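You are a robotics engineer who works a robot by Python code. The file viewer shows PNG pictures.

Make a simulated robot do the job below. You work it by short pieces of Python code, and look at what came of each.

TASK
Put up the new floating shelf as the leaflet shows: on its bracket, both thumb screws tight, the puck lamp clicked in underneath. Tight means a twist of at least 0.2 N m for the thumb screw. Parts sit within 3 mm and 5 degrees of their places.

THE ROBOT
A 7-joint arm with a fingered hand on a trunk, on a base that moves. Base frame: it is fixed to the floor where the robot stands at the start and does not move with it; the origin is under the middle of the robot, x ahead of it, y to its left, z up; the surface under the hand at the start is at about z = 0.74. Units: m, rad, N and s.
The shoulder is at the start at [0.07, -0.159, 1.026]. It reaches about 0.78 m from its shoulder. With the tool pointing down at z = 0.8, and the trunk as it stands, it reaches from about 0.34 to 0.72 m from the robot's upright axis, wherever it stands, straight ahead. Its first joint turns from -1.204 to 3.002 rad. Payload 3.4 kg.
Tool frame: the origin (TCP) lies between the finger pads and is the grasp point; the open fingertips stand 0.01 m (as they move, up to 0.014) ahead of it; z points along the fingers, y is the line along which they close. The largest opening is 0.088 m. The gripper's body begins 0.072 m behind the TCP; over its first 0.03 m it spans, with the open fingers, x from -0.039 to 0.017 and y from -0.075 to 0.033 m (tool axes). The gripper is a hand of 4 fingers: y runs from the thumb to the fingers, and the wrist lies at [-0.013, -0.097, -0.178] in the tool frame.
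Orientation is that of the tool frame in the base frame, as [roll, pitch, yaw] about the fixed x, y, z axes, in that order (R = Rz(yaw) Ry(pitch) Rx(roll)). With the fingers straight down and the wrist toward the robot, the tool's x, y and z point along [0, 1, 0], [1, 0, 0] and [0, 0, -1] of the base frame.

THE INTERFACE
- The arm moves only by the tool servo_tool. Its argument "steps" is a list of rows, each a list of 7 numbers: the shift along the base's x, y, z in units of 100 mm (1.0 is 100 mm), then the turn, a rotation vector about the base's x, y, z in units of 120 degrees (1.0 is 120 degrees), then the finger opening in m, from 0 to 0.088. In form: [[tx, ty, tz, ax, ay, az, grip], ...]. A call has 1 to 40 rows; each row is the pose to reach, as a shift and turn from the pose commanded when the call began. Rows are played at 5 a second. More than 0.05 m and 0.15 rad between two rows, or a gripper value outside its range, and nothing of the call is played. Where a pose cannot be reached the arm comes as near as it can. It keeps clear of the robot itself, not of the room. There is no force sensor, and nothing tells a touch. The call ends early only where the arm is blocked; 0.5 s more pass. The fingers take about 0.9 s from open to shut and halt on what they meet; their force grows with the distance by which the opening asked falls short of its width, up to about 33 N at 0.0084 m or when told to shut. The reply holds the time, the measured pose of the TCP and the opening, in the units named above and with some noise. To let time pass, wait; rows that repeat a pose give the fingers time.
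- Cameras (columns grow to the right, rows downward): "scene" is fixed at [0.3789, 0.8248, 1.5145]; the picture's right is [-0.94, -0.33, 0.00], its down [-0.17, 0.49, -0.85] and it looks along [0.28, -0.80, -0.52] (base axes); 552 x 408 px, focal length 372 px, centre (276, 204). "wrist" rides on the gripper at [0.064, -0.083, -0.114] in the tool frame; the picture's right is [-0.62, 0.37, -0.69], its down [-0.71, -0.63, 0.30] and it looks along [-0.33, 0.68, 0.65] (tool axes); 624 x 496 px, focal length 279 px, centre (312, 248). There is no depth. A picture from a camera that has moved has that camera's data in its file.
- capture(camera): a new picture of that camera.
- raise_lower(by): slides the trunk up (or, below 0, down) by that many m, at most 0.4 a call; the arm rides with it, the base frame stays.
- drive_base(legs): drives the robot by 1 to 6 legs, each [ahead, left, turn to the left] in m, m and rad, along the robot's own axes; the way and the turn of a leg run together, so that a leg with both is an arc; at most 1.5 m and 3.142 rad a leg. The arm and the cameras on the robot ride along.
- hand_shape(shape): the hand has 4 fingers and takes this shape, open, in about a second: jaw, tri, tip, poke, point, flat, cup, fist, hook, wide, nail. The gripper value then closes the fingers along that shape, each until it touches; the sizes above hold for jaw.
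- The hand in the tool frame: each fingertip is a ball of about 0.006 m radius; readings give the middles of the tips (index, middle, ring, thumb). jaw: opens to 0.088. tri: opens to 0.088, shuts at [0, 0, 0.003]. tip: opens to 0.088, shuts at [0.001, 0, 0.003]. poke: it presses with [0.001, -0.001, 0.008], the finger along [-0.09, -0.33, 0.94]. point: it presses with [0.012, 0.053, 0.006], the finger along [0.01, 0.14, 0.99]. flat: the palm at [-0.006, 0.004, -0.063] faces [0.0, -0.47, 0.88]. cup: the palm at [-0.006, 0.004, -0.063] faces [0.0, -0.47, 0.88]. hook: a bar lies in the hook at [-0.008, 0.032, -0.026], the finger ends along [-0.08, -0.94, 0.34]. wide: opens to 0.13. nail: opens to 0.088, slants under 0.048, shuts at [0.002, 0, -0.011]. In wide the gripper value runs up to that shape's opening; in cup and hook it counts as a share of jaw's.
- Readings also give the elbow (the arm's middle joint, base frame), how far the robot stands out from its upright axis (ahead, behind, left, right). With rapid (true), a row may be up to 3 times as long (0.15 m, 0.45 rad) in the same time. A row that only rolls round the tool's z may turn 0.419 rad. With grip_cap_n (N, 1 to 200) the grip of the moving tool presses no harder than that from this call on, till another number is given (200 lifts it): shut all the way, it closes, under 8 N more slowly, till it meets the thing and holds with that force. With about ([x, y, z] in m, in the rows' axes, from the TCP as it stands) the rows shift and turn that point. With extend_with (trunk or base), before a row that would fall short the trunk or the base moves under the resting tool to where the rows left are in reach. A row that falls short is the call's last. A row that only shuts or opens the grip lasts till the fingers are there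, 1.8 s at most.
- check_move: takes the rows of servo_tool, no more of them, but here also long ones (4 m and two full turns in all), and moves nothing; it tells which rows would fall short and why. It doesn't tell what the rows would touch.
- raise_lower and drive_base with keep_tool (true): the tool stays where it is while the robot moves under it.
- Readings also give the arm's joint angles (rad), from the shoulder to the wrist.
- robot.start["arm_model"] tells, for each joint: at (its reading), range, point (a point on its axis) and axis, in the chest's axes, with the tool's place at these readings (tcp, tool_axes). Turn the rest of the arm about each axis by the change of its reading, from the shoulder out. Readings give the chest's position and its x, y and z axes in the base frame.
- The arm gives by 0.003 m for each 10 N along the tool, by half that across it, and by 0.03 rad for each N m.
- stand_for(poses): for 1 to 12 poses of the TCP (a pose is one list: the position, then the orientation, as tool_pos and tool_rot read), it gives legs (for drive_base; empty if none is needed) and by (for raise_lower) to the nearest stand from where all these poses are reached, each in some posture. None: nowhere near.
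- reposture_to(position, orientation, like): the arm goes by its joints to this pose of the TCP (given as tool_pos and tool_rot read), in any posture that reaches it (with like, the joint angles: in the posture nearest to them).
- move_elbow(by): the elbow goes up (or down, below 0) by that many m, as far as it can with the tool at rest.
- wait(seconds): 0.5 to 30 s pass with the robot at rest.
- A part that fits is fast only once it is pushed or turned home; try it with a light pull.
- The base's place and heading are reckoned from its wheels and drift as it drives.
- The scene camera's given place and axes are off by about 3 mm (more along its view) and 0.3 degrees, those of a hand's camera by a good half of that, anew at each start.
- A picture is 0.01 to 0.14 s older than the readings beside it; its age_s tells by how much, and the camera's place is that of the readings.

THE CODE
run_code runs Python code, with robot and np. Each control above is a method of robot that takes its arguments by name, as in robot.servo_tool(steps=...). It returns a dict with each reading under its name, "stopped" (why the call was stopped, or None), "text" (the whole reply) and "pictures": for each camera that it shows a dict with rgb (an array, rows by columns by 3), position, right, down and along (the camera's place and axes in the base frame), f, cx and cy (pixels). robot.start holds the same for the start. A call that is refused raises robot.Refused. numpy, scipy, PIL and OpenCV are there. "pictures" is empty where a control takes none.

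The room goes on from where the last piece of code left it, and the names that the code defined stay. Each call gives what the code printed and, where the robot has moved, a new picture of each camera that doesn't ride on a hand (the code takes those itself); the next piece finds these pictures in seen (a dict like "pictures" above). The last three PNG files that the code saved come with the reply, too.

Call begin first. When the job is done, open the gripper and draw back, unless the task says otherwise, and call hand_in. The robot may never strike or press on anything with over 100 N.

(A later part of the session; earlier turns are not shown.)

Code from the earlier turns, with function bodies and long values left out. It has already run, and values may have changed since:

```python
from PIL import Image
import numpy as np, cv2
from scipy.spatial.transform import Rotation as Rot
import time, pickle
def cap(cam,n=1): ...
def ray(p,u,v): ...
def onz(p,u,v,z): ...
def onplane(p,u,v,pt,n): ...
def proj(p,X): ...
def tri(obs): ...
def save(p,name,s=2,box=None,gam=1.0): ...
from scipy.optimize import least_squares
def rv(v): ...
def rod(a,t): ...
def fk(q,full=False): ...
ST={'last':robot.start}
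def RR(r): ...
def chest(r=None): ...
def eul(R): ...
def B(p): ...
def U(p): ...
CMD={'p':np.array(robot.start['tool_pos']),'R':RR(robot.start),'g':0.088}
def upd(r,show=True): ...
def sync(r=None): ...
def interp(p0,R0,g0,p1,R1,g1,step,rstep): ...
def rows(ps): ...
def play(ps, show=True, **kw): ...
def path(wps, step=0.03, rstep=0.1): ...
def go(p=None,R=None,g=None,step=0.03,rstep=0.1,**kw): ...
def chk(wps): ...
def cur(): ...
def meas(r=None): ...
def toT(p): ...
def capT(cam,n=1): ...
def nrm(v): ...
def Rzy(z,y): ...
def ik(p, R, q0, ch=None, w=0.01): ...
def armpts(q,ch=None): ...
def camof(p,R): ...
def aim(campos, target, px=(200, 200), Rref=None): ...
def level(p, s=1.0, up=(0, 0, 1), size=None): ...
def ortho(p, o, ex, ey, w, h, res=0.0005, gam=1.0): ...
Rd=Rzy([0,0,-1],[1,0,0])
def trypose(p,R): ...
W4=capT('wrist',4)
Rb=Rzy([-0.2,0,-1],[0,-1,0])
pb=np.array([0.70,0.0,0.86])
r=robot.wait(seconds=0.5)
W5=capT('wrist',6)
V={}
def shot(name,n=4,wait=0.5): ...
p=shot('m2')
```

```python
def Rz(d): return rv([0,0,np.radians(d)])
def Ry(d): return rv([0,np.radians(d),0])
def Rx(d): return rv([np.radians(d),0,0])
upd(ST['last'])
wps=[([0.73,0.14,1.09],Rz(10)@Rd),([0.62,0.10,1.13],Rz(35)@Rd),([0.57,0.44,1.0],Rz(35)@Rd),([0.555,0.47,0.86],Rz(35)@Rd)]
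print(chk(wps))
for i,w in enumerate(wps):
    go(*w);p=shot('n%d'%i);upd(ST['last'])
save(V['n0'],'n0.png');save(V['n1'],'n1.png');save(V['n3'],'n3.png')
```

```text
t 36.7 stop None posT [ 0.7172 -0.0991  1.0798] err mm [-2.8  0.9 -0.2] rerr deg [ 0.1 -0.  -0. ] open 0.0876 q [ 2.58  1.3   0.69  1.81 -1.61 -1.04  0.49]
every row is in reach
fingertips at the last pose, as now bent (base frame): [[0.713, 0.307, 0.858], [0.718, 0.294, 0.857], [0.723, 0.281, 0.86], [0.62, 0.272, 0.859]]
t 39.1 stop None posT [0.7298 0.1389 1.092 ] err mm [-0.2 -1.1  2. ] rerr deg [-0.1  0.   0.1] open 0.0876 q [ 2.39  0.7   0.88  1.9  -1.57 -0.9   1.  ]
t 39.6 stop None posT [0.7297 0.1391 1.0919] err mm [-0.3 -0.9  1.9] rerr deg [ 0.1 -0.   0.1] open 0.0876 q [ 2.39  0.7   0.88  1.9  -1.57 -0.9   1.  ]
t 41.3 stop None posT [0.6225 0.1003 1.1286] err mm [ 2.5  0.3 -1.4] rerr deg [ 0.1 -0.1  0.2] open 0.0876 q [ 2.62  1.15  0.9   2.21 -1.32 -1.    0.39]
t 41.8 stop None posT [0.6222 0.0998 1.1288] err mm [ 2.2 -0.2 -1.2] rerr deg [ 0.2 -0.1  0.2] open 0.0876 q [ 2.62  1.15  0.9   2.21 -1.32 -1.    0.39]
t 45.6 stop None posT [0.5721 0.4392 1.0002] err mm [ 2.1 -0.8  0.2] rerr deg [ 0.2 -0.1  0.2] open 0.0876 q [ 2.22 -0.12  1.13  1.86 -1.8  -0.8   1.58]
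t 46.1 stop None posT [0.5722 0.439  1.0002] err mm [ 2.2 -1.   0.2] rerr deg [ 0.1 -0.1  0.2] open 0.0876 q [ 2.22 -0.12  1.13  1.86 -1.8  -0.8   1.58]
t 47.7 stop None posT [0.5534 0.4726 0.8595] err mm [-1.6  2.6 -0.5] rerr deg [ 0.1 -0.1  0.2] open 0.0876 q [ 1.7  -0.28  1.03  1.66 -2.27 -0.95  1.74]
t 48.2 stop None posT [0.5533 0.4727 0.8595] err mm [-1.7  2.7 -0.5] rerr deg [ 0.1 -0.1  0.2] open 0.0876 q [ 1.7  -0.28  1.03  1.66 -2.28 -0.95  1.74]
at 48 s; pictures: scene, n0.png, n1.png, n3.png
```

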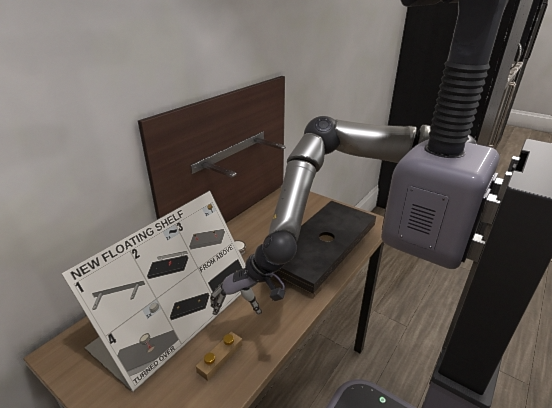

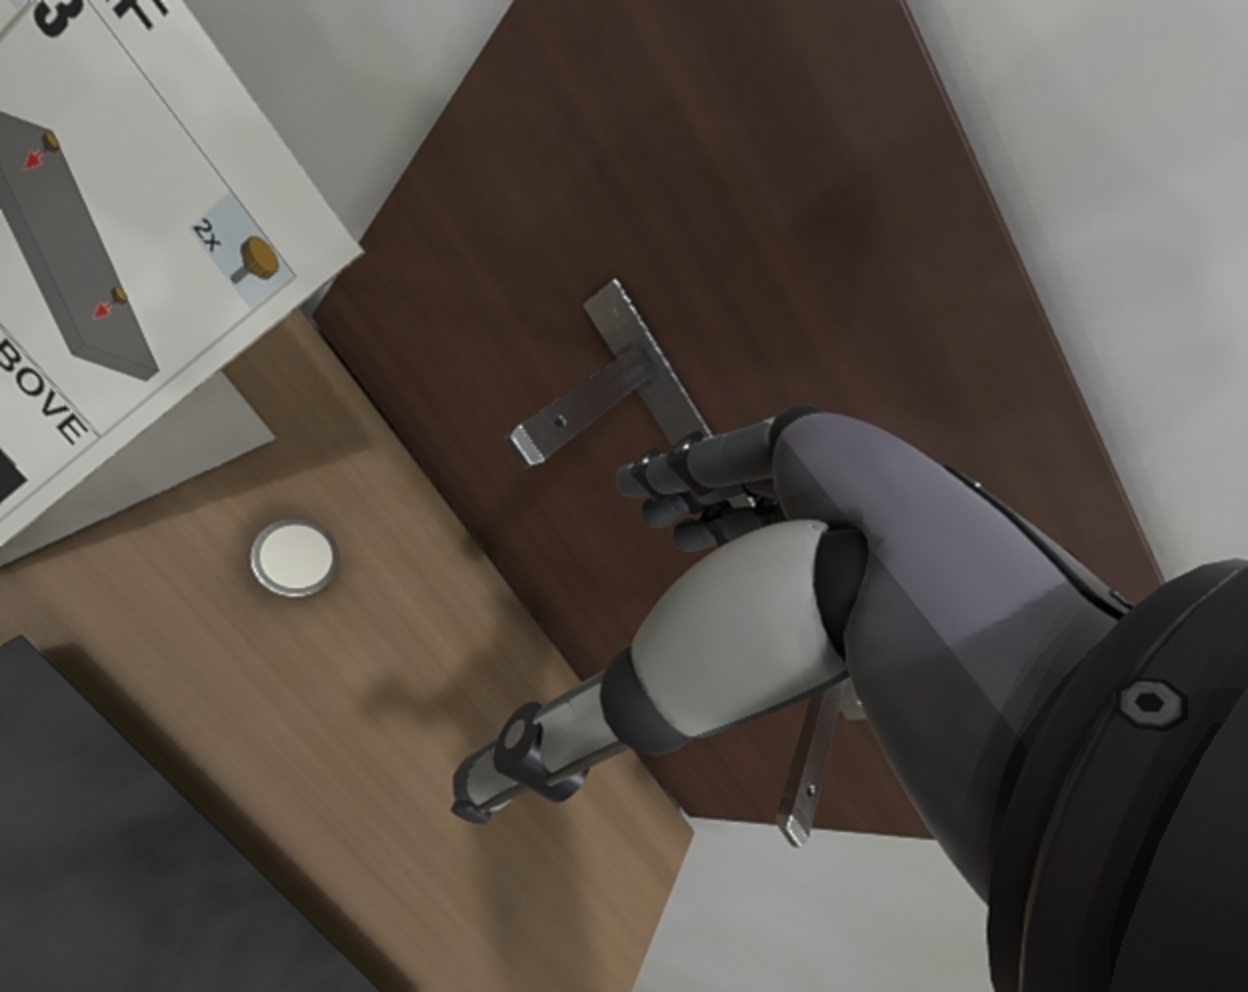

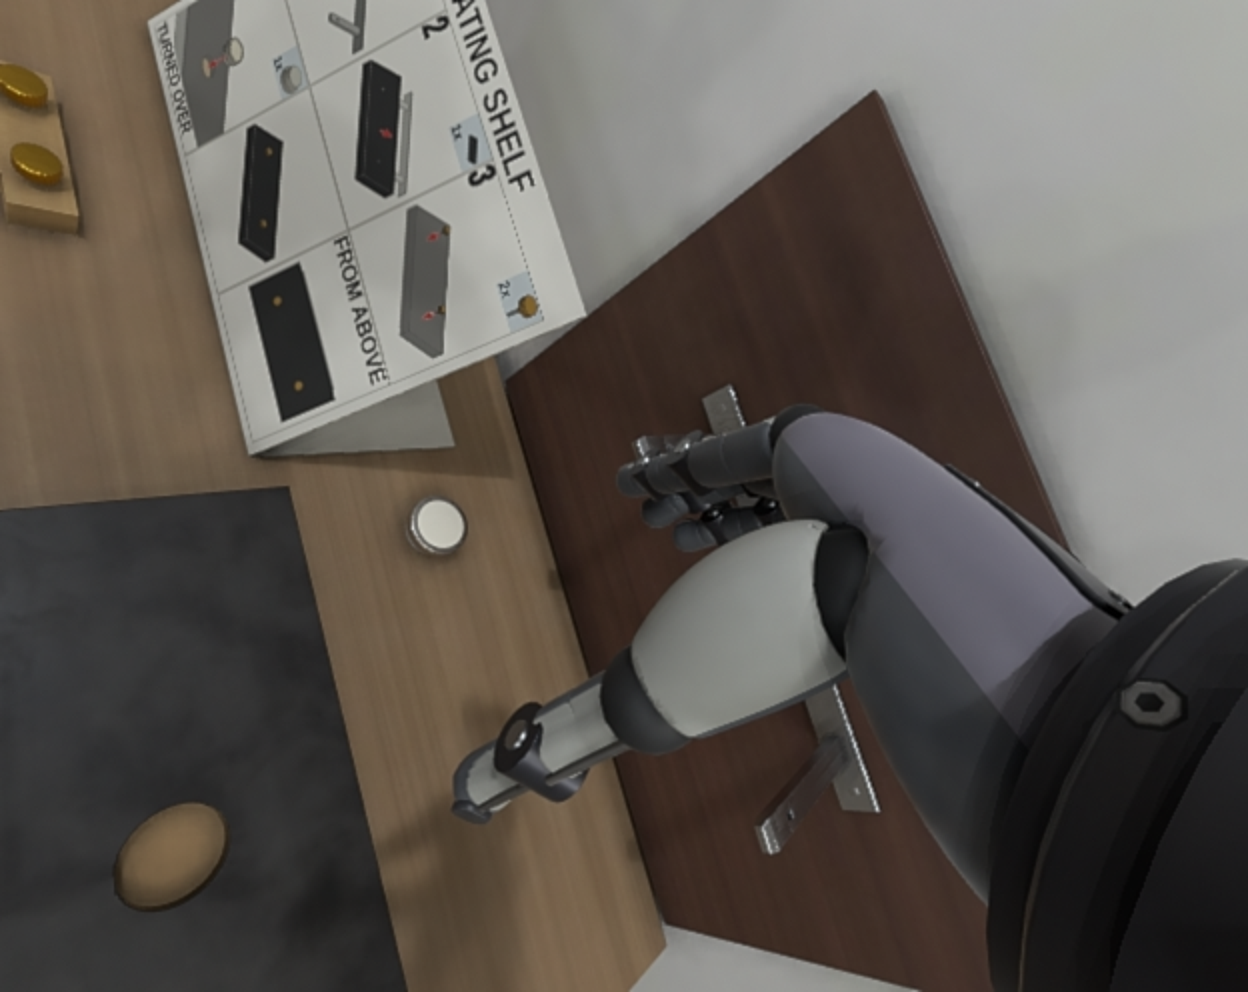

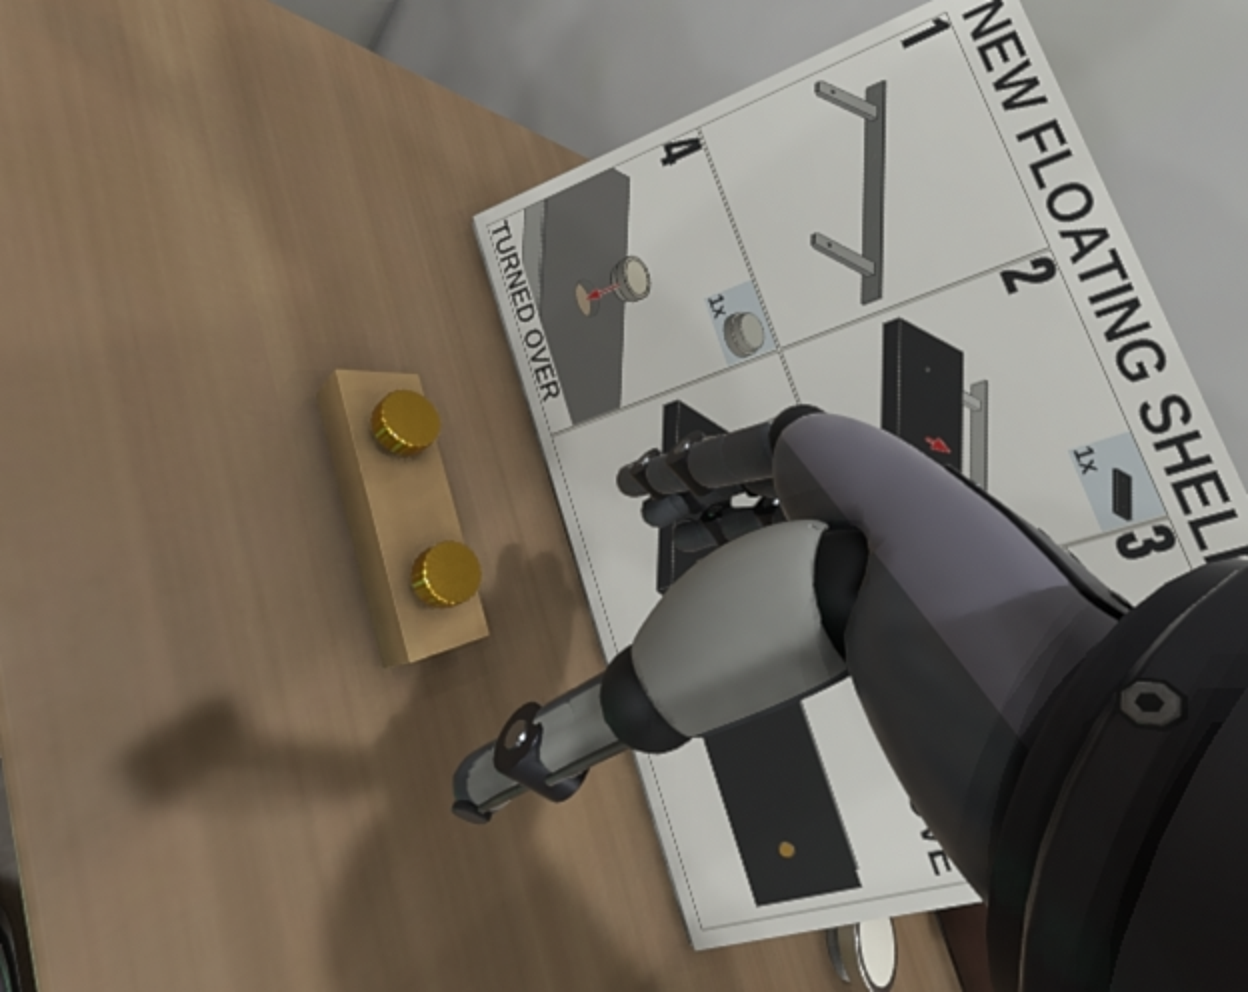

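```python
play(path([([0.56,0.44,1.0],None),([0.58,0.05,1.05],Rd)]))
RB=Rzy([1,0,0],[0,0,1]);RA=Rzy([1,0,0],[0,0,-1])
def Rf(th,ph): # th: pitch down, ph: roll (0: fingers on top, +-180 fingers below)
    return Ry(th)@Rx(ph)@RB
def simpath(wps,q,ch,verbose=True):
    p0,R0=wps[0];worst=0;out=[]
    q,e1,e2=ik(p0,R0,q,ch,w=0.003)
    for p1,R1 in wps[1:]:
        em=0
        for p,R,_ in interp(np.array(p0),R0,0,np.array(p1),R1,0,0.04,0.2):
            q,e1,e2=ik(p,R,q,ch,w=0.01);em=max(em,e1+e2*0.2)
        P=armpts(q,ch)
        if verbose: print(np.round(p1,2),np.round(q,2),round(em,4),'el',np.round(P[3],2),'wr',np.round(P[5],2))
        p0,R0=p1,R1;worst=max(worst,em)
    return worst,q
qn=np.array(ST['last']['joint angles'])
for chp in [(0.2,0.217,1.174),(0.10,0.217,1.174),(0.10,0.10,1.174)]:
  for sg in [1,-1]:
    print(chp,sg)
    ch=(np.array(chp),np.eye(3))
    wps=[([0.55,0.03,1.0],Rf(90,0)),([0.55,0.03,1.0],Rf(70,0))]+[([0.55,0.03,1.0],Rf(70,sg*a)) for a in (45,90,135,180)]+[([0.55,0.03,0.97],Rf(35,sg*180)),([0.53,0.03,0.9],Rf(0,sg*180)),([0.525,0.03,0.785],RA),([0.45,0.03,0.785],RA)]
    simpath(wps,qn,ch)
```

```text
t 51.7 stop None posT [0.5755 0.1798 1.0329] err mm [ -4.5 129.8 -17.1] rerr deg [ 0.2  0.1 12. ] open 0.0876 q [ 2.26  0.84  1.07  2.51 -1.96 -1.16  1.57]
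(0.2, 0.217, 1.174) 1
[0.55 0.03 1.  ] [ 2.79  2.03  0.43  2.46 -2.14 -1.18  0.59] 0.118 el [ 0.25 -0.2   1.06] wr [ 0.49 -0.05  1.15]
[0.55 0.03 1.  ] [ 2.61  0.33  0.44  2.46 -1.84 -1.19  2.72] 0.1275 el [ 0.43 -0.02  1.39] wr [0.5  0.13 1.15]
[0.55 0.03 1.  ] [ 1.9   1.05  1.23  2.46 -1.86 -1.96  2.95] 0.0811 el [ 0.43 -0.17  1.22] wr [0.51 0.11 1.18]
[0.55 0.03 1.  ] [ 0.99  1.34  2.27  2.31 -1.71 -1.96  2.95] 0.1414 el [ 0.35 -0.21  1.14] wr [0.55 0.01 1.19]
[0.55 0.03 1.  ] [ 2.78 -0.1  -0.11  2.19  0.14 -0.9   2.95] 0.1694 el [0.4  0.09 1.42] wr [0.58 0.04 1.2 ]
[0.55 0.03 0.97] [ 2.79  0.03 -0.08  2.46  0.18 -0.15  2.89] 0.0549 el [0.39 0.05 1.43] wr [0.51 0.04 1.16]
[0.53 0.03 0.9 ] [ 1.64  0.24 -0.02  2.46 -0.22  1.85  2.95] 0.1074 el [ 0.54 -0.01  1.16] wr [0.35 0.04 0.95]
[0.52 0.03 0.78] [ 1.41  0.25  0.05  2.23 -0.2   1.72  2.95] 0.0153 el [ 0.53 -0.01  1.1 ] wr [0.35 0.04 0.88]
[0.45 0.03 0.78] [ 1.18  0.34  0.08  2.27 -0.33  1.96  2.84] 0.0 el [ 0.5  -0.03  1.05] wr [0.27 0.04 0.88]
(0.2, 0.217, 1.174) -1
[0.55 0.03 1.  ] [ 2.79  2.03  0.43  2.46 -2.14 -1.18  0.59] 0.118 el [ 0.25 -0.2   1.06] wr [ 0.49 -0.05  1.15]
[0.55 0.03 1.  ] [ 2.74  2.29  0.58  2.46 -1.74 -1.23 -0.45] 0.1027 el [ 0.23 -0.16  1.01] wr [ 0.47 -0.08  1.15]
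[0.55 0.03 1.  ] [ 2.89  2.07  0.44  2.39 -1.44 -1.39 -1.04] 0.0298 el [ 0.26 -0.19  1.05] wr [ 0.5  -0.07  1.17]
[0.55 0.03 1.  ] [ 2.69  1.29  0.42  2.22 -0.95 -1.2  -1.81] 0.0001 el [ 0.33 -0.21  1.24] wr [ 0.56 -0.03  1.19]
[0.55 0.03 1.  ] [ 2.51  0.95  0.58  2.19 -0.99 -1.37 -2.3 ] 0.0 el [ 0.39 -0.16  1.3 ] wr [0.58 0.04 1.2 ]
[0.55 0.03 0.97] [ 2.69  0.97  0.28  2.46 -1.58 -0.93 -1.96] 0.0549 el [ 0.37 -0.17  1.31] wr [0.51 0.04 1.16]
[0.53 0.03 0.9 ] [ 2.12  2.52  0.22  2.46 -2.81 -0.46 -2.79] 0.1075 el [ 0.09 -0.11  1.03] wr [ 0.37 -0.02  0.97]
[0.52 0.03 0.78] [ 2.22  2.52  0.05  2.22 -2.81 -0.37 -2.84] 0.0695 el [ 0.11 -0.11  1.02] wr [ 0.36 -0.02  0.9 ]
[0.45 0.03 0.78] [ 1.92  2.52  0.11  2.25 -2.81 -0.12 -2.89] 0.0787 el [ 0.07 -0.11  1.07] wr [ 0.29 -0.03  0.89]
(0.1, 0.217, 1.174) 1
[0.55 0.03 1.  ] [ 2.14  1.43  0.81  2.46 -2.65 -1.    1.4 ] 0.0104 el [ 0.23 -0.21  1.19] wr [0.41 0.01 1.14]
[0.55 0.03 1.  ] [ 2.04  1.05  0.94  2.44 -2.45 -1.61  2.31] 0.0143 el [ 0.32 -0.17  1.23] wr [0.42 0.09 1.14]
[0.55 0.03 1.  ] [ 1.91  0.86  1.16  2.18 -1.95 -1.87  2.94] 0.0 el [ 0.36 -0.14  1.23] wr [0.48 0.13 1.16]
[0.55 0.03 1.  ] [ 1.67  0.9   1.51  1.72 -1.63 -1.96  2.95] 0.1027 el [ 0.37 -0.14  1.19] wr [0.58 0.06 1.2 ]
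[0.55 0.03 1.  ] [ 2.52 -0.12 -0.15  1.74  0.18 -1.09  2.95] 0.0001 el [0.36 0.09 1.38] wr [0.58 0.04 1.2 ]
[0.55 0.03 0.97] [ 2.67  0.03 -0.05  2.28  0.24 -0.08  2.85] 0.0 el [0.32 0.05 1.41] wr [0.46 0.04 1.15]
[0.53 0.03 0.9 ] [ 2.06  0.29  0.03  2.42 -0.1   1.27  2.9 ] 0.0 el [ 0.42 -0.02  1.28] wr [0.35 0.04 1.  ]
[0.52 0.03 0.78] [ 1.6   0.26  0.09  2.06 -0.15  1.36  2.94] 0.0 el [ 0.44 -0.01  1.15] wr [0.35 0.04 0.88]
[0.45 0.03 0.78] [ 1.47  0.27  0.07  2.2  -0.2   1.62  2.93] 0.0 el [ 0.44 -0.01  1.12] wr [0.27 0.04 0.88]
(0.1, 0.217, 1.174) -1
[0.55 0.03 1.  ] [ 2.14  1.43  0.81  2.46 -2.65 -1.    1.4 ] 0.0104 el [ 0.23 -0.21  1.19] wr [0.41 0.01 1.14]
[0.55 0.03 1.  ] [ 2.2   1.58  0.84  2.3  -1.88 -0.59 -0.01] 0.0013 el [ 0.2  -0.22  1.17] wr [ 0.43 -0.05  1.15]
[0.55 0.03 1.  ] [ 2.14  1.36  0.93  2.01 -1.04 -0.86 -1.28] 0.0001 el [ 0.25 -0.21  1.2 ] wr [ 0.5  -0.07  1.17]
[0.55 0.03 1.  ] [ 2.07  1.08  1.    1.79 -0.92 -1.28 -1.92] 0.0 el [ 0.31 -0.18  1.23] wr [ 0.56 -0.03  1.19]
[0.55 0.03 1.  ] [ 2.07  0.86  1.    1.74 -1.08 -1.56 -2.4 ] 0.0 el [ 0.35 -0.14  1.26] wr [0.58 0.04 1.2 ]
[0.55 0.03 0.97] [ 2.1   1.16  0.9   2.28 -1.82 -1.16 -2.  ] 0.0 el [ 0.29 -0.19  1.23] wr [0.46 0.04 1.15]
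[0.53 0.03 0.9 ] [ 0.1   1.28  2.52  2.43 -2.81 -1.05 -1.96] 0.0528 el [ 0.2  -0.2   1.08] wr [0.38 0.03 1.04]
[0.52 0.03 0.78] [-0.05  1.08  2.52  2.08 -2.81 -0.75 -2.2 ] 0.0855 el [ 0.18 -0.18  1.03] wr [ 0.4  -0.    0.93]
[0.45 0.03 0.78] [-0.18  1.25  2.52  2.28 -2.81 -0.82 -2.05] 0.1172 el [ 0.17 -0.2   1.07] wr [0.35 0.   0.95]
(0.1, 0.1, 1.174) 1
[0.55 0.03 1.  ] [ 2.05  0.82  0.92  2.46 -2.63 -1.32  1.92] 0.001 el [ 0.36 -0.25  1.26] wr [0.4  0.02 1.13]
[0.55 0.03 1.  ] [ 1.87  0.58  1.17  2.29 -2.25 -1.82  2.56] 0.0 el [ 0.41 -0.19  1.24] wr [0.42 0.09 1.14]
[0.55 0.03 1.  ] [ 1.77  0.51  1.36  1.95 -1.83 -1.96  2.95] 0.0389 el [ 0.42 -0.17  1.22] wr [0.5  0.11 1.17]
[0.55 0.03 1.  ] [ 2.58 -0.35  0.25  1.75 -0.23 -1.06  2.95] 0.0953 el [0.33 0.05 1.38] wr [0.55 0.11 1.19]
[0.55 0.03 1.  ] [ 2.54 -0.35 -0.04  1.73  0.45 -1.14  2.95] 0.0249 el [0.34 0.04 1.38] wr [0.58 0.02 1.2 ]
[0.55 0.03 0.97] [ 2.71 -0.33  0.22  2.21  0.59 -0.15  2.95] 0.0194 el [0.31 0.04 1.4 ] wr [0.46 0.04 1.15]
[0.53 0.03 0.9 ] [ 2.03 -0.1   0.36  2.35  0.38  1.3   2.95] 0.0 el [ 0.43 -0.02  1.27] wr [0.35 0.04 1.  ]
[0.52 0.03 0.78] [ 1.59 -0.12  0.26  2.    0.26  1.38  2.95] 0.0 el [ 0.45 -0.02  1.15] wr [0.35 0.04 0.88]
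[0.45 0.03 0.78] [ 1.45 -0.11  0.3   2.14  0.24  1.65  2.95] 0.0 el [ 0.44 -0.02  1.11] wr [0.27 0.04 0.88]
(0.1, 0.1, 1.174) -1
[0.55 0.03 1.  ] [ 2.05  0.82  0.92  2.46 -2.63 -1.32  1.92] 0.001 el [ 0.36 -0.25  1.26] wr [0.4  0.02 1.13]
[0.55 0.03 1.  ] [ 2.36  0.96  0.6   2.38 -2.58 -0.54  1.15] 0.0026 el [ 0.31 -0.28  1.28] wr [ 0.43 -0.05  1.15]
[0.55 0.03 1.  ] [ 2.6   0.49  0.25  2.11 -2.68  0.31  0.92] 0.0 el [ 0.32 -0.18  1.37] wr [ 0.5  -0.07  1.17]
[0.55 0.03 1.  ] [ 2.54  0.13  0.18  1.83 -2.81  0.85  0.56] 0.0 el [ 0.35 -0.09  1.39] wr [ 0.56 -0.03  1.19]
[0.55 0.03 1.  ] [ 2.53 -0.33  0.04  1.69 -2.81  1.14 -0.  ] 0.0 el [0.34 0.03 1.38] wr [0.58 0.04 1.2 ]
[0.55 0.03 0.97] [ 2.7  -0.31  0.23  2.21 -2.68  0.14 -0.07] 0.0 el [0.31 0.03 1.4 ] wr [0.46 0.04 1.15]
[0.53 0.03 0.9 ] [ 2.12 -0.35  0.28  2.35 -2.72 -1.2   0.06] 0.0 el [0.41 0.05 1.29] wr [0.35 0.04 1.  ]
[0.52 0.03 0.78] [ 1.64 -0.35  0.13  2.   -2.78 -1.31  0.04] 0.0 el [0.43 0.04 1.16] wr [0.35 0.04 0.88]
[0.45 0.03 0.78] [ 1.51 -0.35  0.18  2.14 -2.75 -1.58  0.04] 0.0 el [0.43 0.04 1.13] wr [0.27 0.04 0.88]
at 52 s; pictures: scene
```

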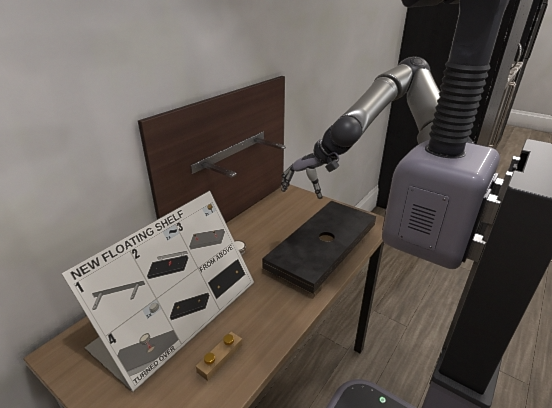

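```python
print(ST['last']['text'])
sync()
def play(ps,show=True,tol=0.012,**kw):
    while ps:
        n=0
        for p,R,g in ps[:40]:
            if np.linalg.norm(Rot.from_matrix(R@CMD['R'].T).as_rotvec())>2.9: break
            n+=1
        ch,ps=ps[:n],ps[n:]
        r=robot.servo_tool(steps=rows(ch),**kw)
        CMD['p'],CMD['R'],CMD['g']=ch[-1]
        extra=[l for l in r['text'].split('\n') if l.split(':')[0] not in KNOWN]
        bad=bool(r['stopped']) or any('short' in l for l in extra)
        upd(r,show and (not ps or bad))
        if extra: print('  NOTE',extra)
        if bad:
            sync(r); raise RuntimeError('move ended early: %s %s'%(r['stopped'],extra))
    return r
KNOWN={'time','tool_pos','tool_rot','opening','shape','fingertips','joint angles','elbow',"joints allow a turn about the tool's z of",'trunk travel left (down, up)','robot x, y, heading','stands out','chest position','chest axes'}
wps=[([0.66,0.15,1.05],Rf(70,0)),([0.68,-0.05,0.98],Rf(60,-40)),([0.66,-0.10,0.95],Rf(70,-90))]
print(chk(wps))
```

```text
time: 51.7
tool_pos: [0.6029, 0.0032, 1.0329]
tool_rot: [-3.141, -0.003, 1.482]
opening: 0.0876
shape: jaw
fingertips: [[0.0046, 0.0482, 0.002], [-0.0088, 0.0505, 0.0024], [-0.0225, 0.0493, 0.0004], [-0.0005, -0.05, 0.0014]]
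joint angles: [2.255, 0.843, 1.066, 2.513, -1.958, -1.157, 1.569]
elbow: [0.3858, -0.2539, 1.2982]
out of reach, approached as far as the arm can: row 15 (row 15: joint 4 at its end (1 is at the shoulder); short by 0.019 m and 0.035 rad)
joints allow a turn about the tool's z of: [2.618, -4.189]
trunk travel left (down, up): [-0.801, 0.039]
robot x, y, heading: [0.2542, 0.1483, -0.284]
stands out: [0.441, 0.248, 0.247, 0.424]
chest position: [0.2554, 0.1476, 1.1769]
chest axes: [[0.9597, -0.281, -0.0004], [0.281, 0.9597, 0.001], [0.0, -0.0011, 1.0]]
every row is in reach
fingertips at the last pose, as now bent (base frame): [[0.613, -0.24, 0.948], [0.626, -0.243, 0.952], [0.638, -0.246, 0.959], [0.587, -0.336, 0.951]]
at 52 s; pictures: scene
```

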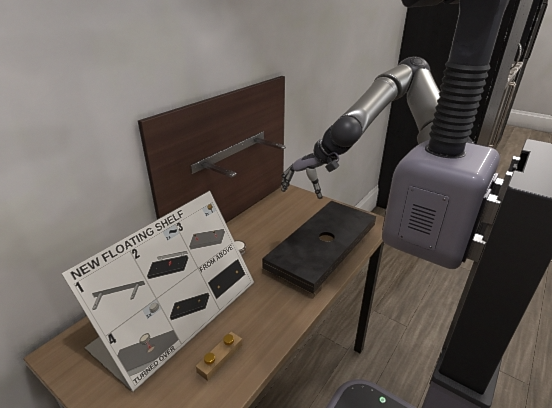

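```python
for i,w in enumerate(wps):
    go(*w);p=shot('o%d'%i)
save(V['o0'],'n0.png');save(V['o1'],'n1.png');save(V['o2'],'n3.png')
go([0.68,-0.03,1.02],Rf(60,0))
r=robot.drive_base(legs=[[-0.16,-0.02,0]]);sync(r);upd(r);print(r['text'])
pickle.dump(V,open('V.pkl','wb'))
```

```text
t 54.1 stop None posT [0.6628 0.1498 1.0476] err mm [ 2.8 -0.2 -2.4] rerr deg [-0.2  0.2 -0.2] open 0.0876 q [ 2.18  0.83  0.98  2.43 -2.43 -1.29  1.83]
t 56.9 stop None posT [ 0.6806 -0.0473  0.9834] err mm [0.6 2.7 3.4] rerr deg [-0.1  0.1 -0.4] open 0.0876 q [ 2.17  1.75  0.77  2.14 -1.79 -0.37 -0.34]
t 59.7 stop None posT [ 0.6603 -0.0979  0.9509] err mm [0.3 2.1 0.9] rerr deg [ 0.4 -0.3 -0.5] open 0.0876 q [ 2.22  1.48  0.69  1.67 -0.83 -0.99 -1.79]
t 64.0 stop None posT [ 0.6797 -0.0279  1.0207] err mm [-0.3  2.1  0.7] rerr deg [-0.2  0.2 -0.5] open 0.0876 q [ 2.53  1.74  0.46  2.4  -2.81 -0.85  1.18]
t 65.8 stop None posT [ 0.5166 -0.0493  1.0215] err mm [0. 0. 0.] rerr deg [0. 0. 0.] open 0.0876 q [ 2.53  1.74  0.46  2.4  -2.8  -0.84  1.18]
time: 65.8
tool_pos: [0.4794, -0.1986, 1.0215]
tool_rot: [2.619, 0.002, 1.269]
opening: 0.0876
shape: jaw
fingertips: [[0.0046, 0.0482, 0.002], [-0.0088, 0.0505, 0.0024], [-0.0225, 0.0493, 0.0004], [-0.0005, -0.05, 0.0014]]
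joint angles: [2.529, 1.742, 0.459, 2.403, -2.803, -0.845, 1.182]
elbow: [0.0379, -0.2663, 1.1334]
trunk travel left (down, up): [-0.802, 0.038]
robot x, y, heading: [0.0903, 0.178, -0.279]
stands out: [0.529, 0.247, 0.239, 0.509]
chest position: [0.0897, 0.1727, 1.1788]
chest axes: [[0.9605, -0.2781, 0.0008], [0.2781, 0.9605, 0.0017], [-0.0013, -0.0014, 1.0]]
at 66 s; pictures: scene, n0.png, n1.png, n3.png
```

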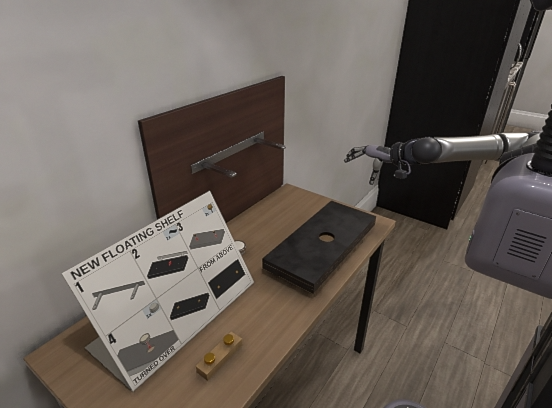

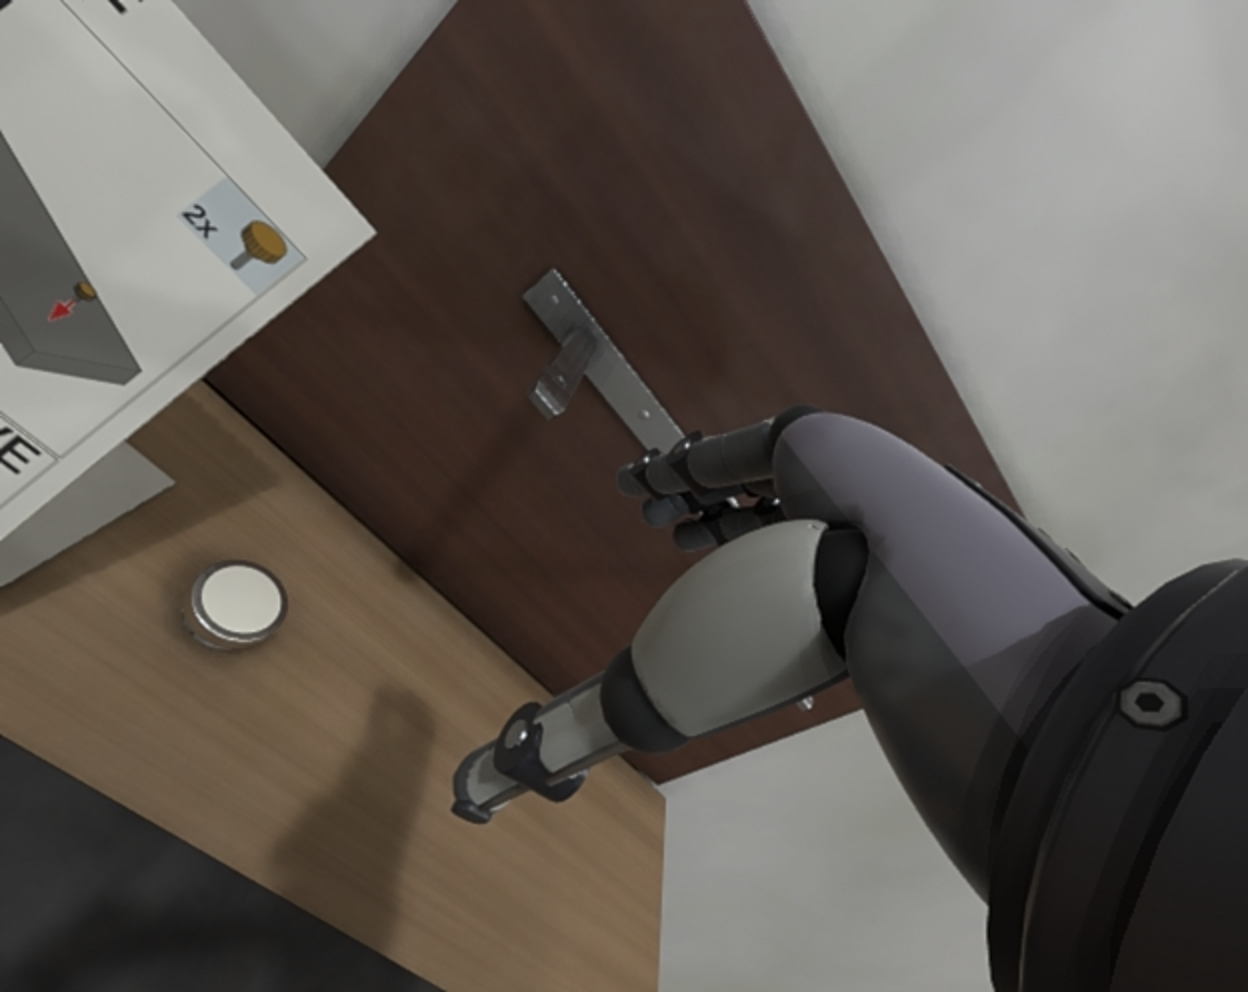

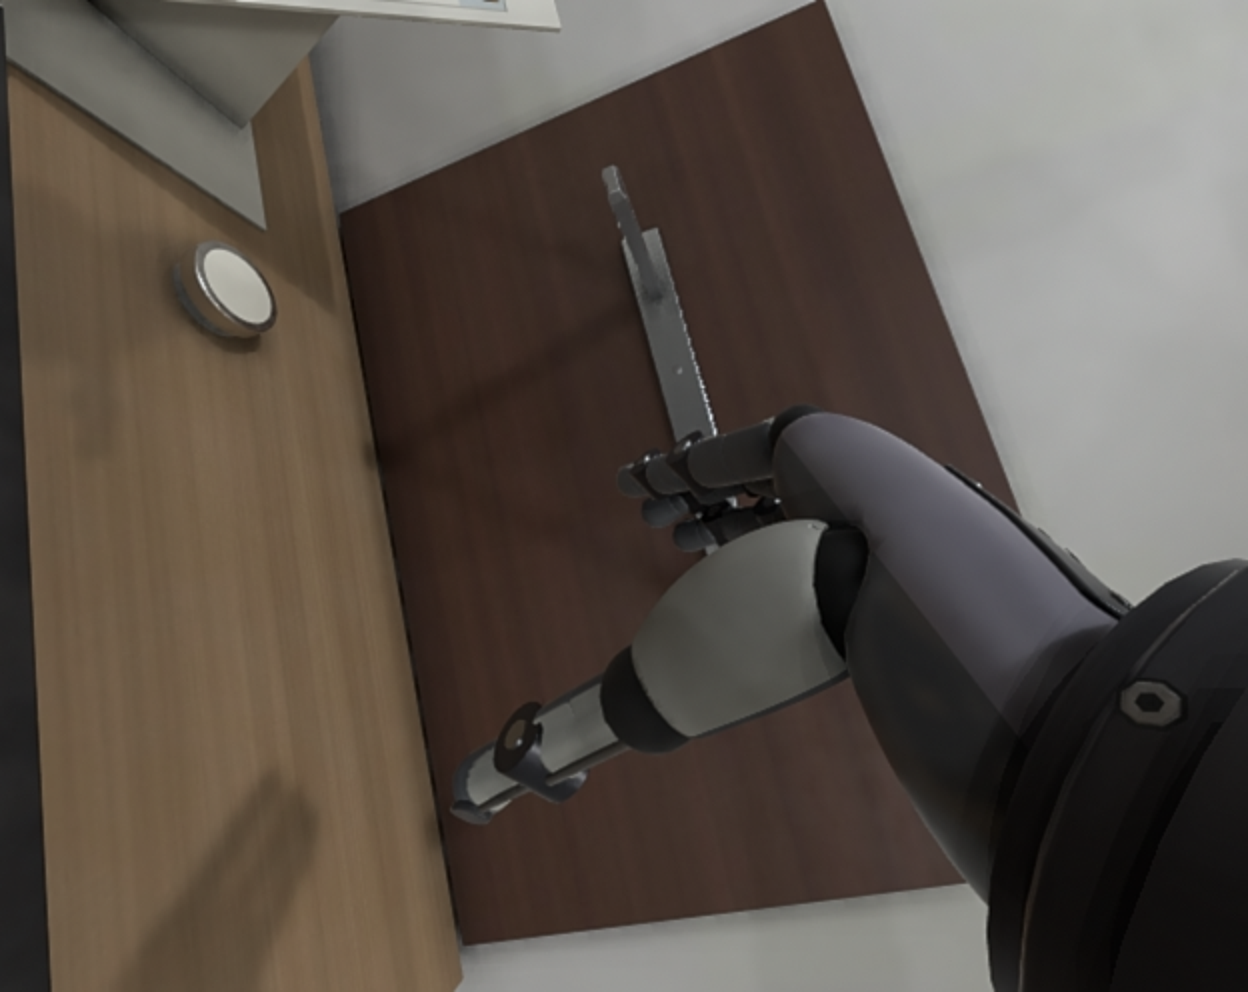

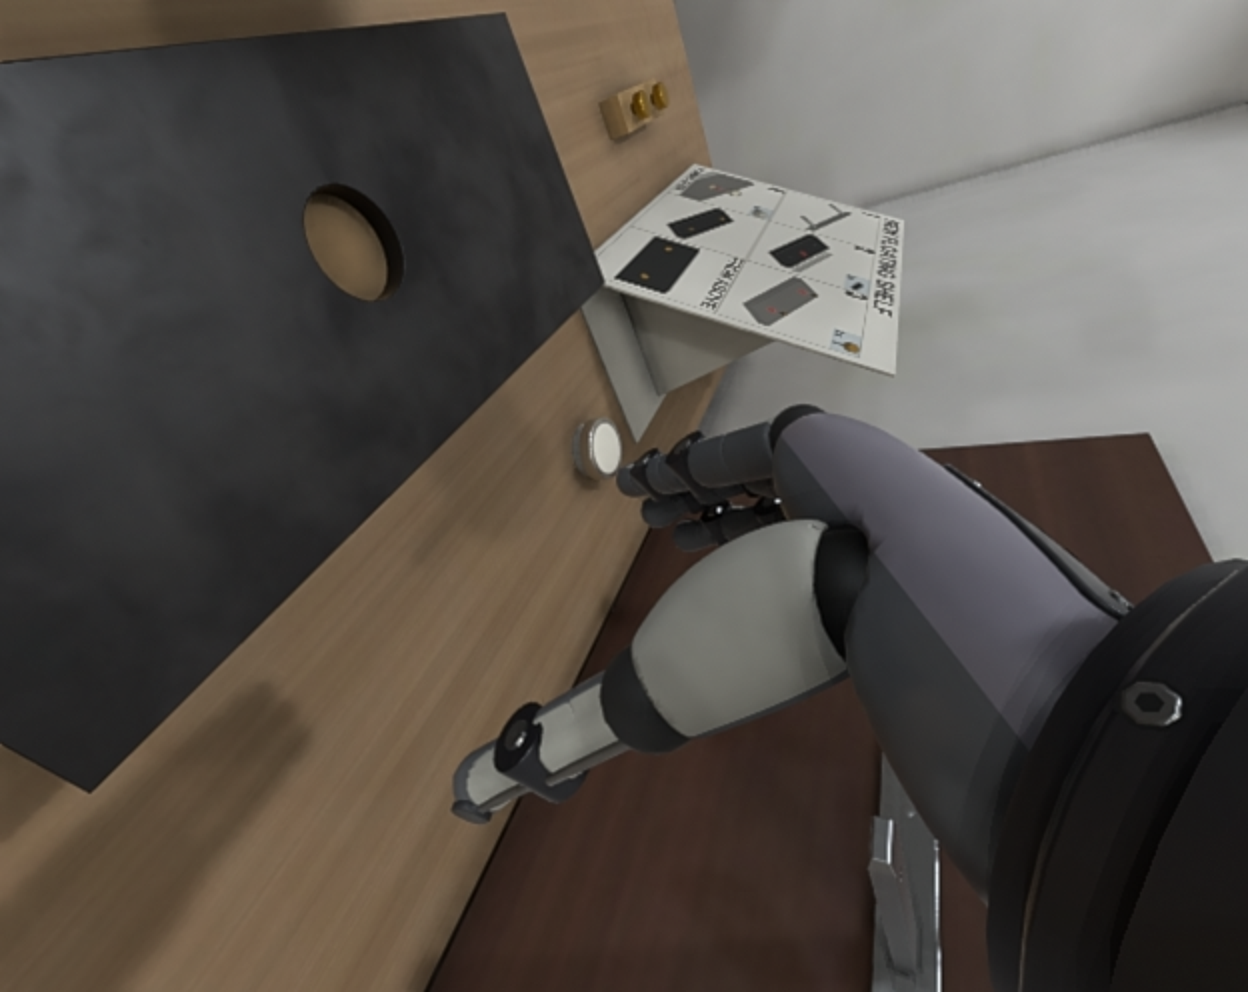

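```python
from scipy.ndimage import map_coordinates, gaussian_filter1d
def polymask(pts,dil=5):
    m=np.zeros((496,624),np.uint8);cv2.fillPoly(m,[np.array(pts,np.int32)//2],1)
    return cv2.dilate(m,np.ones((2*dil+1,2*dil+1),np.uint8))>0
HM=polymask([(615,470),(690,430),(795,402),(870,420),(950,462),(1135,600),(1248,555),(1248,992),(985,992),(985,900),(850,680),(650,755),(590,790),(470,826),(450,790),(520,700),(600,670),(640,610),(700,555),(640,520)])
def seg(a,b,n=20,t0=0.04,t1=0.96):
    a=np.array(a,float);b=np.array(b,float);t=np.linspace(t0,t1,n)[:,None]
    return a+(b-a)*t,np.tile(nrm(b-a),(n,1))
def circ(c,r,n=24,ex=(1,0,0),ey=(0,1,0),a0=0,a1=360):
    a=np.radians(a0+(a1-a0)*(np.arange(n)+.5)/n)[:,None];ex=np.array(ex,float);ey=np.array(ey,float)
    return np.array(c)+r*(np.cos(a)*ex+np.sin(a)*ey),-np.sin(a)*ex+np.cos(a)*ey
def xf(c,o,R): return c[0]@R.T+o,c[1]@R.T
def adj(p,d,dw=None):
    # d: mount correction in camera axes (shift mm, turn mrad); dw: per-view correction in table axes
    M=np.array([p['right'],p['down'],p['along']]).T;q=dict(p)
    pos=p['position']+M@np.array(d[:3])*1e-3;M=M@rv(np.array(d[3:6])*1e-3)
    if dw is not None: pos=pos+np.array(dw[:3])*1e-3;M=rv(np.array(dw[3:])*1e-3)@M
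    q.update(position=pos,right=M[:,0],down=M[:,1],along=M[:,2]);return q
def findedge(p,X,Tn,rad,mask=None,thr=4,sign=0):
    uv=proj(p,X);t=proj(p,X+Tn*1e-4)-uv;t/=np.linalg.norm(t,axis=1)[:,None]+1e-12;n=np.c_[-t[:,1],t[:,0]]
    H,Wd=p['rgb'].shape[:2]
    ok=((X-p['position'])@p['along']>0.03)&(uv[:,0]>rad+3)&(uv[:,0]<Wd-rad-3)&(uv[:,1]>rad+3)&(uv[:,1]<H-rad-3)
    if mask is not None: ok&=~mask[np.clip(uv[:,1],0,H-1).astype(int),np.clip(uv[:,0],0,Wd-1).astype(int)]
    if not ok.any(): return ok,uv,n
    s=np.arange(-rad-1.5,rad+1.51,0.25);k=np.array([-1.5,-.75,0,.75,1.5])
    P=uv[ok][:,None,None,:]+n[ok][:,None,None,:]*s[None,:,None,None]+t[ok][:,None,None,:]*k[None,None,:,None]-0.5
    if 'f32' not in p: p['f32']=p['rgb'].astype(np.float32)
    I=np.stack([map_coordinates(p['f32'][...,c],[P[...,1],P[...,0]],order=1,mode='nearest').mean(2) for c in range(3)],-1)
    G3=gaussian_filter1d(I,2.0,axis=1,order=1)*4
    G=np.linalg.norm(G3,axis=2)/3**.5 if sign==0 else np.maximum(sign*G3.mean(2),0)
    j=np.argmax(G[:,6:-6],1)+6;i=np.arange(len(j));a,b,c=G[i,j-1],G[i,j],G[i,j+1]
    good=(b>thr)&(b>=a)&(b>=c);off=s[j]+0.25*0.5*(a-c)/(a-2*b+c-1e-9)
    out=uv.copy();out[ok]+=n[ok]*np.where(good,off,0)[:,None];ok[np.where(ok)[0][~good]]=False
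    return ok,out,n
def fit(views,model,P,free,rads=(6,3,2),mount=None,fitmount=False,pv=(0,0),prior={},mask=None,verbose=True,thr=4):
    # model(P,name,cam)-> dict of curves
    P=dict(P);mount=np.array(MOUNT if mount is None else mount,float);names=list(views);DW=np.zeros((len(names),6));P0=dict(P)
    def unpack(x):
        Q=dict(P);Q.update({k:x[i]*1e-3 for i,k in enumerate(free)});i=len(free);m=mount;D=DW
        if fitmount: m=x[i:i+6];i+=6
        if pv[0]: D=x[i:].reshape(-1,6)
        return Q,m,D
    def cams(m,D): return [adj(views[nm],m if views[nm]['rgb'].shape[0]==496 else np.zeros(6),D[i]) for i,nm in enumerate(names)]
    for rad in rads:
        cs=cams(mount,DW);obs=[]
        for nm,c in zip(names,cs):
            o={};mk=views[nm].get('mask',HM if mask is None else mask) if c['rgb'].shape[0]==496 else views[nm].get('mask')
            for k,cv in model(P,nm,views[nm]).items():
                ok,uv,n=findedge(c,cv[0],cv[1],rad,mk,thr,cv[2] if len(cv)>2 else 0)
                if ok.any(): o[k]=(ok,uv[ok],n[ok])
            obs.append(o)
        def f(x,detail=False):
            Q,m,D=unpack(x);res=[];det={}
            for nm,c,o in zip(names,cams(m,D),obs):
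                M=model(Q,nm,views[nm])
                for k,(ok,uv,n) in o.items():
                    e=((proj(c,M[k][0][ok])-uv)*n).sum(1);det[nm,k]=e;res.append(e)
            if detail: return det
            res=np.concatenate(res)/0.3;res=np.sign(res)*np.sqrt(2*np.log1p(res**2/2))
            ex=[np.array([(Q[k]-P0[k])/s for k,s in prior.items()])]
            if pv[0]: ex.append((D/np.array([pv[0]]*3+[pv[1]]*3)).ravel())
            if fitmount: ex.append(m/3.)
            return np.concatenate([res]+ex)
        x0=np.r_[[P[k]*1e3 for k in free],mount if fitmount else [],DW.ravel() if pv[0] else []]
        s=least_squares(f,x0,max_nfev=15,diff_step=None);P,mount,DW=unpack(s.x)
    det=f(s.x,True);al=np.concatenate(list(det.values()))
    try: sd=np.sqrt(np.diag(np.linalg.inv(s.jac.T@s.jac)))
    except Exception: sd=np.zeros(len(s.x))
    if verbose: print('n',len(al),'med',round(np.median(abs(al)),3),'in<.7',round((abs(al)<.7).mean(),2),{k:'%.1f(%.1f)'%(P[k]*1e3,sd[i]) for i,k in enumerate(free)})
    return dict(P=P,mount=mount,DW=DW,det=det,cams=dict(zip(names,cams(mount,DW))),obs=dict(zip(names,obs)),sd=sd)
def overlay(c,curves,name,s=2,box=None,gam=0.8,obs=None):
    im=(255*(c['rgb']/255.)**gam).astype(np.uint8);x0,y0=0,0
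    if box:
        box=[int(b) for b in box];x0,y0=box[:2];im=np.array(Image.fromarray(im).crop(box))
    im=cv2.resize(im,None,fx=s,fy=s,interpolation=cv2.INTER_CUBIC)
    for k,cv in curves.items():
        X=cv[0][(cv[0]-c['position'])@c['along']>0.02]
        for q in (proj(c,X)-[x0,y0])*s-0.5:
            if abs(q).max()<5000: cv2.circle(im,(int(round(q[0])),int(round(q[1]))),1,(0,255,0),-1)
    if obs:
        for k,(ok,uv,n) in obs.items():
            for q in (uv-[x0,y0])*s-0.5: cv2.circle(im,(int(round(q[0])),int(round(q[1]))),1,(255,0,0),-1)
    if name: Image.fromarray(im).save(name)
    return im
MOUNT=np.zeros(6)
def t2(*o): 
    X,e=tri([(V[k],u/2,v/2) for k,u,v in o]);return X,e
print('panel TL',t2(('n1',878,92),('o1',825,1),('o2',1148,434)))
print('panel TR',t2(('w4',931,352),('m2',1129,429)))
print('panel BR',t2(('m2',571,596),('o0',659,783),('o1',463,944),('n1',664,924)))
print('panel BL',t2(('n0',314,316),('n1',507,380),('o1',340,213)))
print('plate TR',t2(('m1',894,310),('m2',707,373),('w4',661,349),('n1',879,810)))
print('plate BR',t2(('m1',857,331),('m2',673,393),('w4',638,364),('n1',841,809)))
print('plate TL',t2(('n0',615,280),('n1',732,386),('o0',554,269)))
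print('holeR',t2(('m2',580,402),('w4',590,400),('n0',811,790)))
print('holeL',t2(('w4',228,104),('n0',560,421),('o0',561,380)))
print('shelf farR',t2(('m2',329,842),('w4',475,700),('o2',92,792)))
print('shelf farL',t2(('n0',20,636),('n1',290,487),('o2',604,283)))
print('shelf nearL',onz(V['o2'],505/2,13/2,0.803),'nearR',onz(V['w4'],397/2,947/2,0.803))
print('lamp',t2(('n0',294,556),('n1',439,524),('o0',239,599),('o1',238,286),('m1',279,199)))
print('pocket',t2(('m1',204,620),('n1',171,856),('o2',354,241),('w4',142,753)))
print('table farR',t2(('m2',580,610),('n0',694,830),('n1',667,944),('w4',583,522)))
print('leaf TR',t2(('n0',364,252),('n1',585,316),('o0',376,233),('o2',895,374)))
print('leaf BR',t2(('n1',250,455),('n3',694,949)),'BL',t2(('n1',149,21),('n3',474,217),('o2',696,164)))
```

```text
panel TL (array([0.9481, 0.3664, 1.1977]), [[0.5, 0.4], [-0.9, -0.5], [0.6, 0.0]])
panel TR (array([ 0.958 , -0.2717,  1.1977]), [[0.2, 0.2], [-0.4, -0.3]])
panel BR (array([ 0.9493, -0.2668,  0.7406]), [[-0.4, 0.3], [-0.6, 0.7], [-0.1, -0.4], [1.4, -0.1]])
panel BL (array([0.9476, 0.3697, 0.7411]), [[-0.1, -0.0], [0.3, 0.2], [-0.4, -0.3]])
plate TR (array([ 0.9473, -0.1284,  1.0231]), [[-0.6, -0.1], [-0.4, 0.2], [-0.1, 0.3], [1.1, 0.1]])
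plate BR (array([ 0.9476, -0.1293,  0.9929]), [[-1.0, -0.3], [-0.6, 0.7], [-0.1, 0.7], [1.9, -0.1]])
plate TL (array([0.9451, 0.2302, 1.0227]), [[0.4, 0.4], [-0.1, -0.4], [-0.2, 0.2]])
holeR (array([ 0.8439, -0.0784,  1.0161]), [[-0.2, -0.4], [0.2, 0.5], [0.1, -0.4]])
holeL (array([0.8439, 0.1812, 1.0146]), [[-0.1, 0.8], [0.3, -0.2], [0.0, -0.4]])
shelf farR (array([ 0.6685, -0.1807,  0.798 ]), [[0.1, 0.1], [0.2, -0.2], [-0.4, -0.9]])
shelf farL (array([0.6645, 0.2392, 0.8002]), [[2.2, -0.6], [-0.2, -0.1], [-0.2, -0.7]])
shelf nearL [0.4861 0.2363 0.803 ] nearR [ 0.4881 -0.1804  0.803 ]
lamp (array([0.799 , 0.2023, 0.7621]), [[0.6, 0.0], [0.8, -0.5], [0.4, 0.3], [-1.9, -1.3], [0.3, 0.7]])
pocket (array([0.5643, 0.0304, 0.7984]), [[1.2, -0.9], [0.9, -1.3], [-0.3, -0.0], [-0.5, 1.8]])
table farR (array([ 0.9476, -0.2864,  0.7364]), [[-0.5, 0.3], [-0.2, -0.4], [0.7, -0.4], [0.2, 0.4]])
leaf TR (array([0.8104, 0.2868, 1.0039]), [[-0.6, 1.3], [1.4, -0.5], [-0.4, 0.1], [-0.4, -0.3]])
leaf BR (array([0.6588, 0.2853, 0.7436]), [[-0.7, 0.5], [0.8, -1.1]]) BL (array([0.6562, 0.7051, 0.7451]), [[0.2, -0.0], [1.5, -0.6], [-0.7, -0.4]])
at 66 s; pictures: none, as the robot has not moved
```

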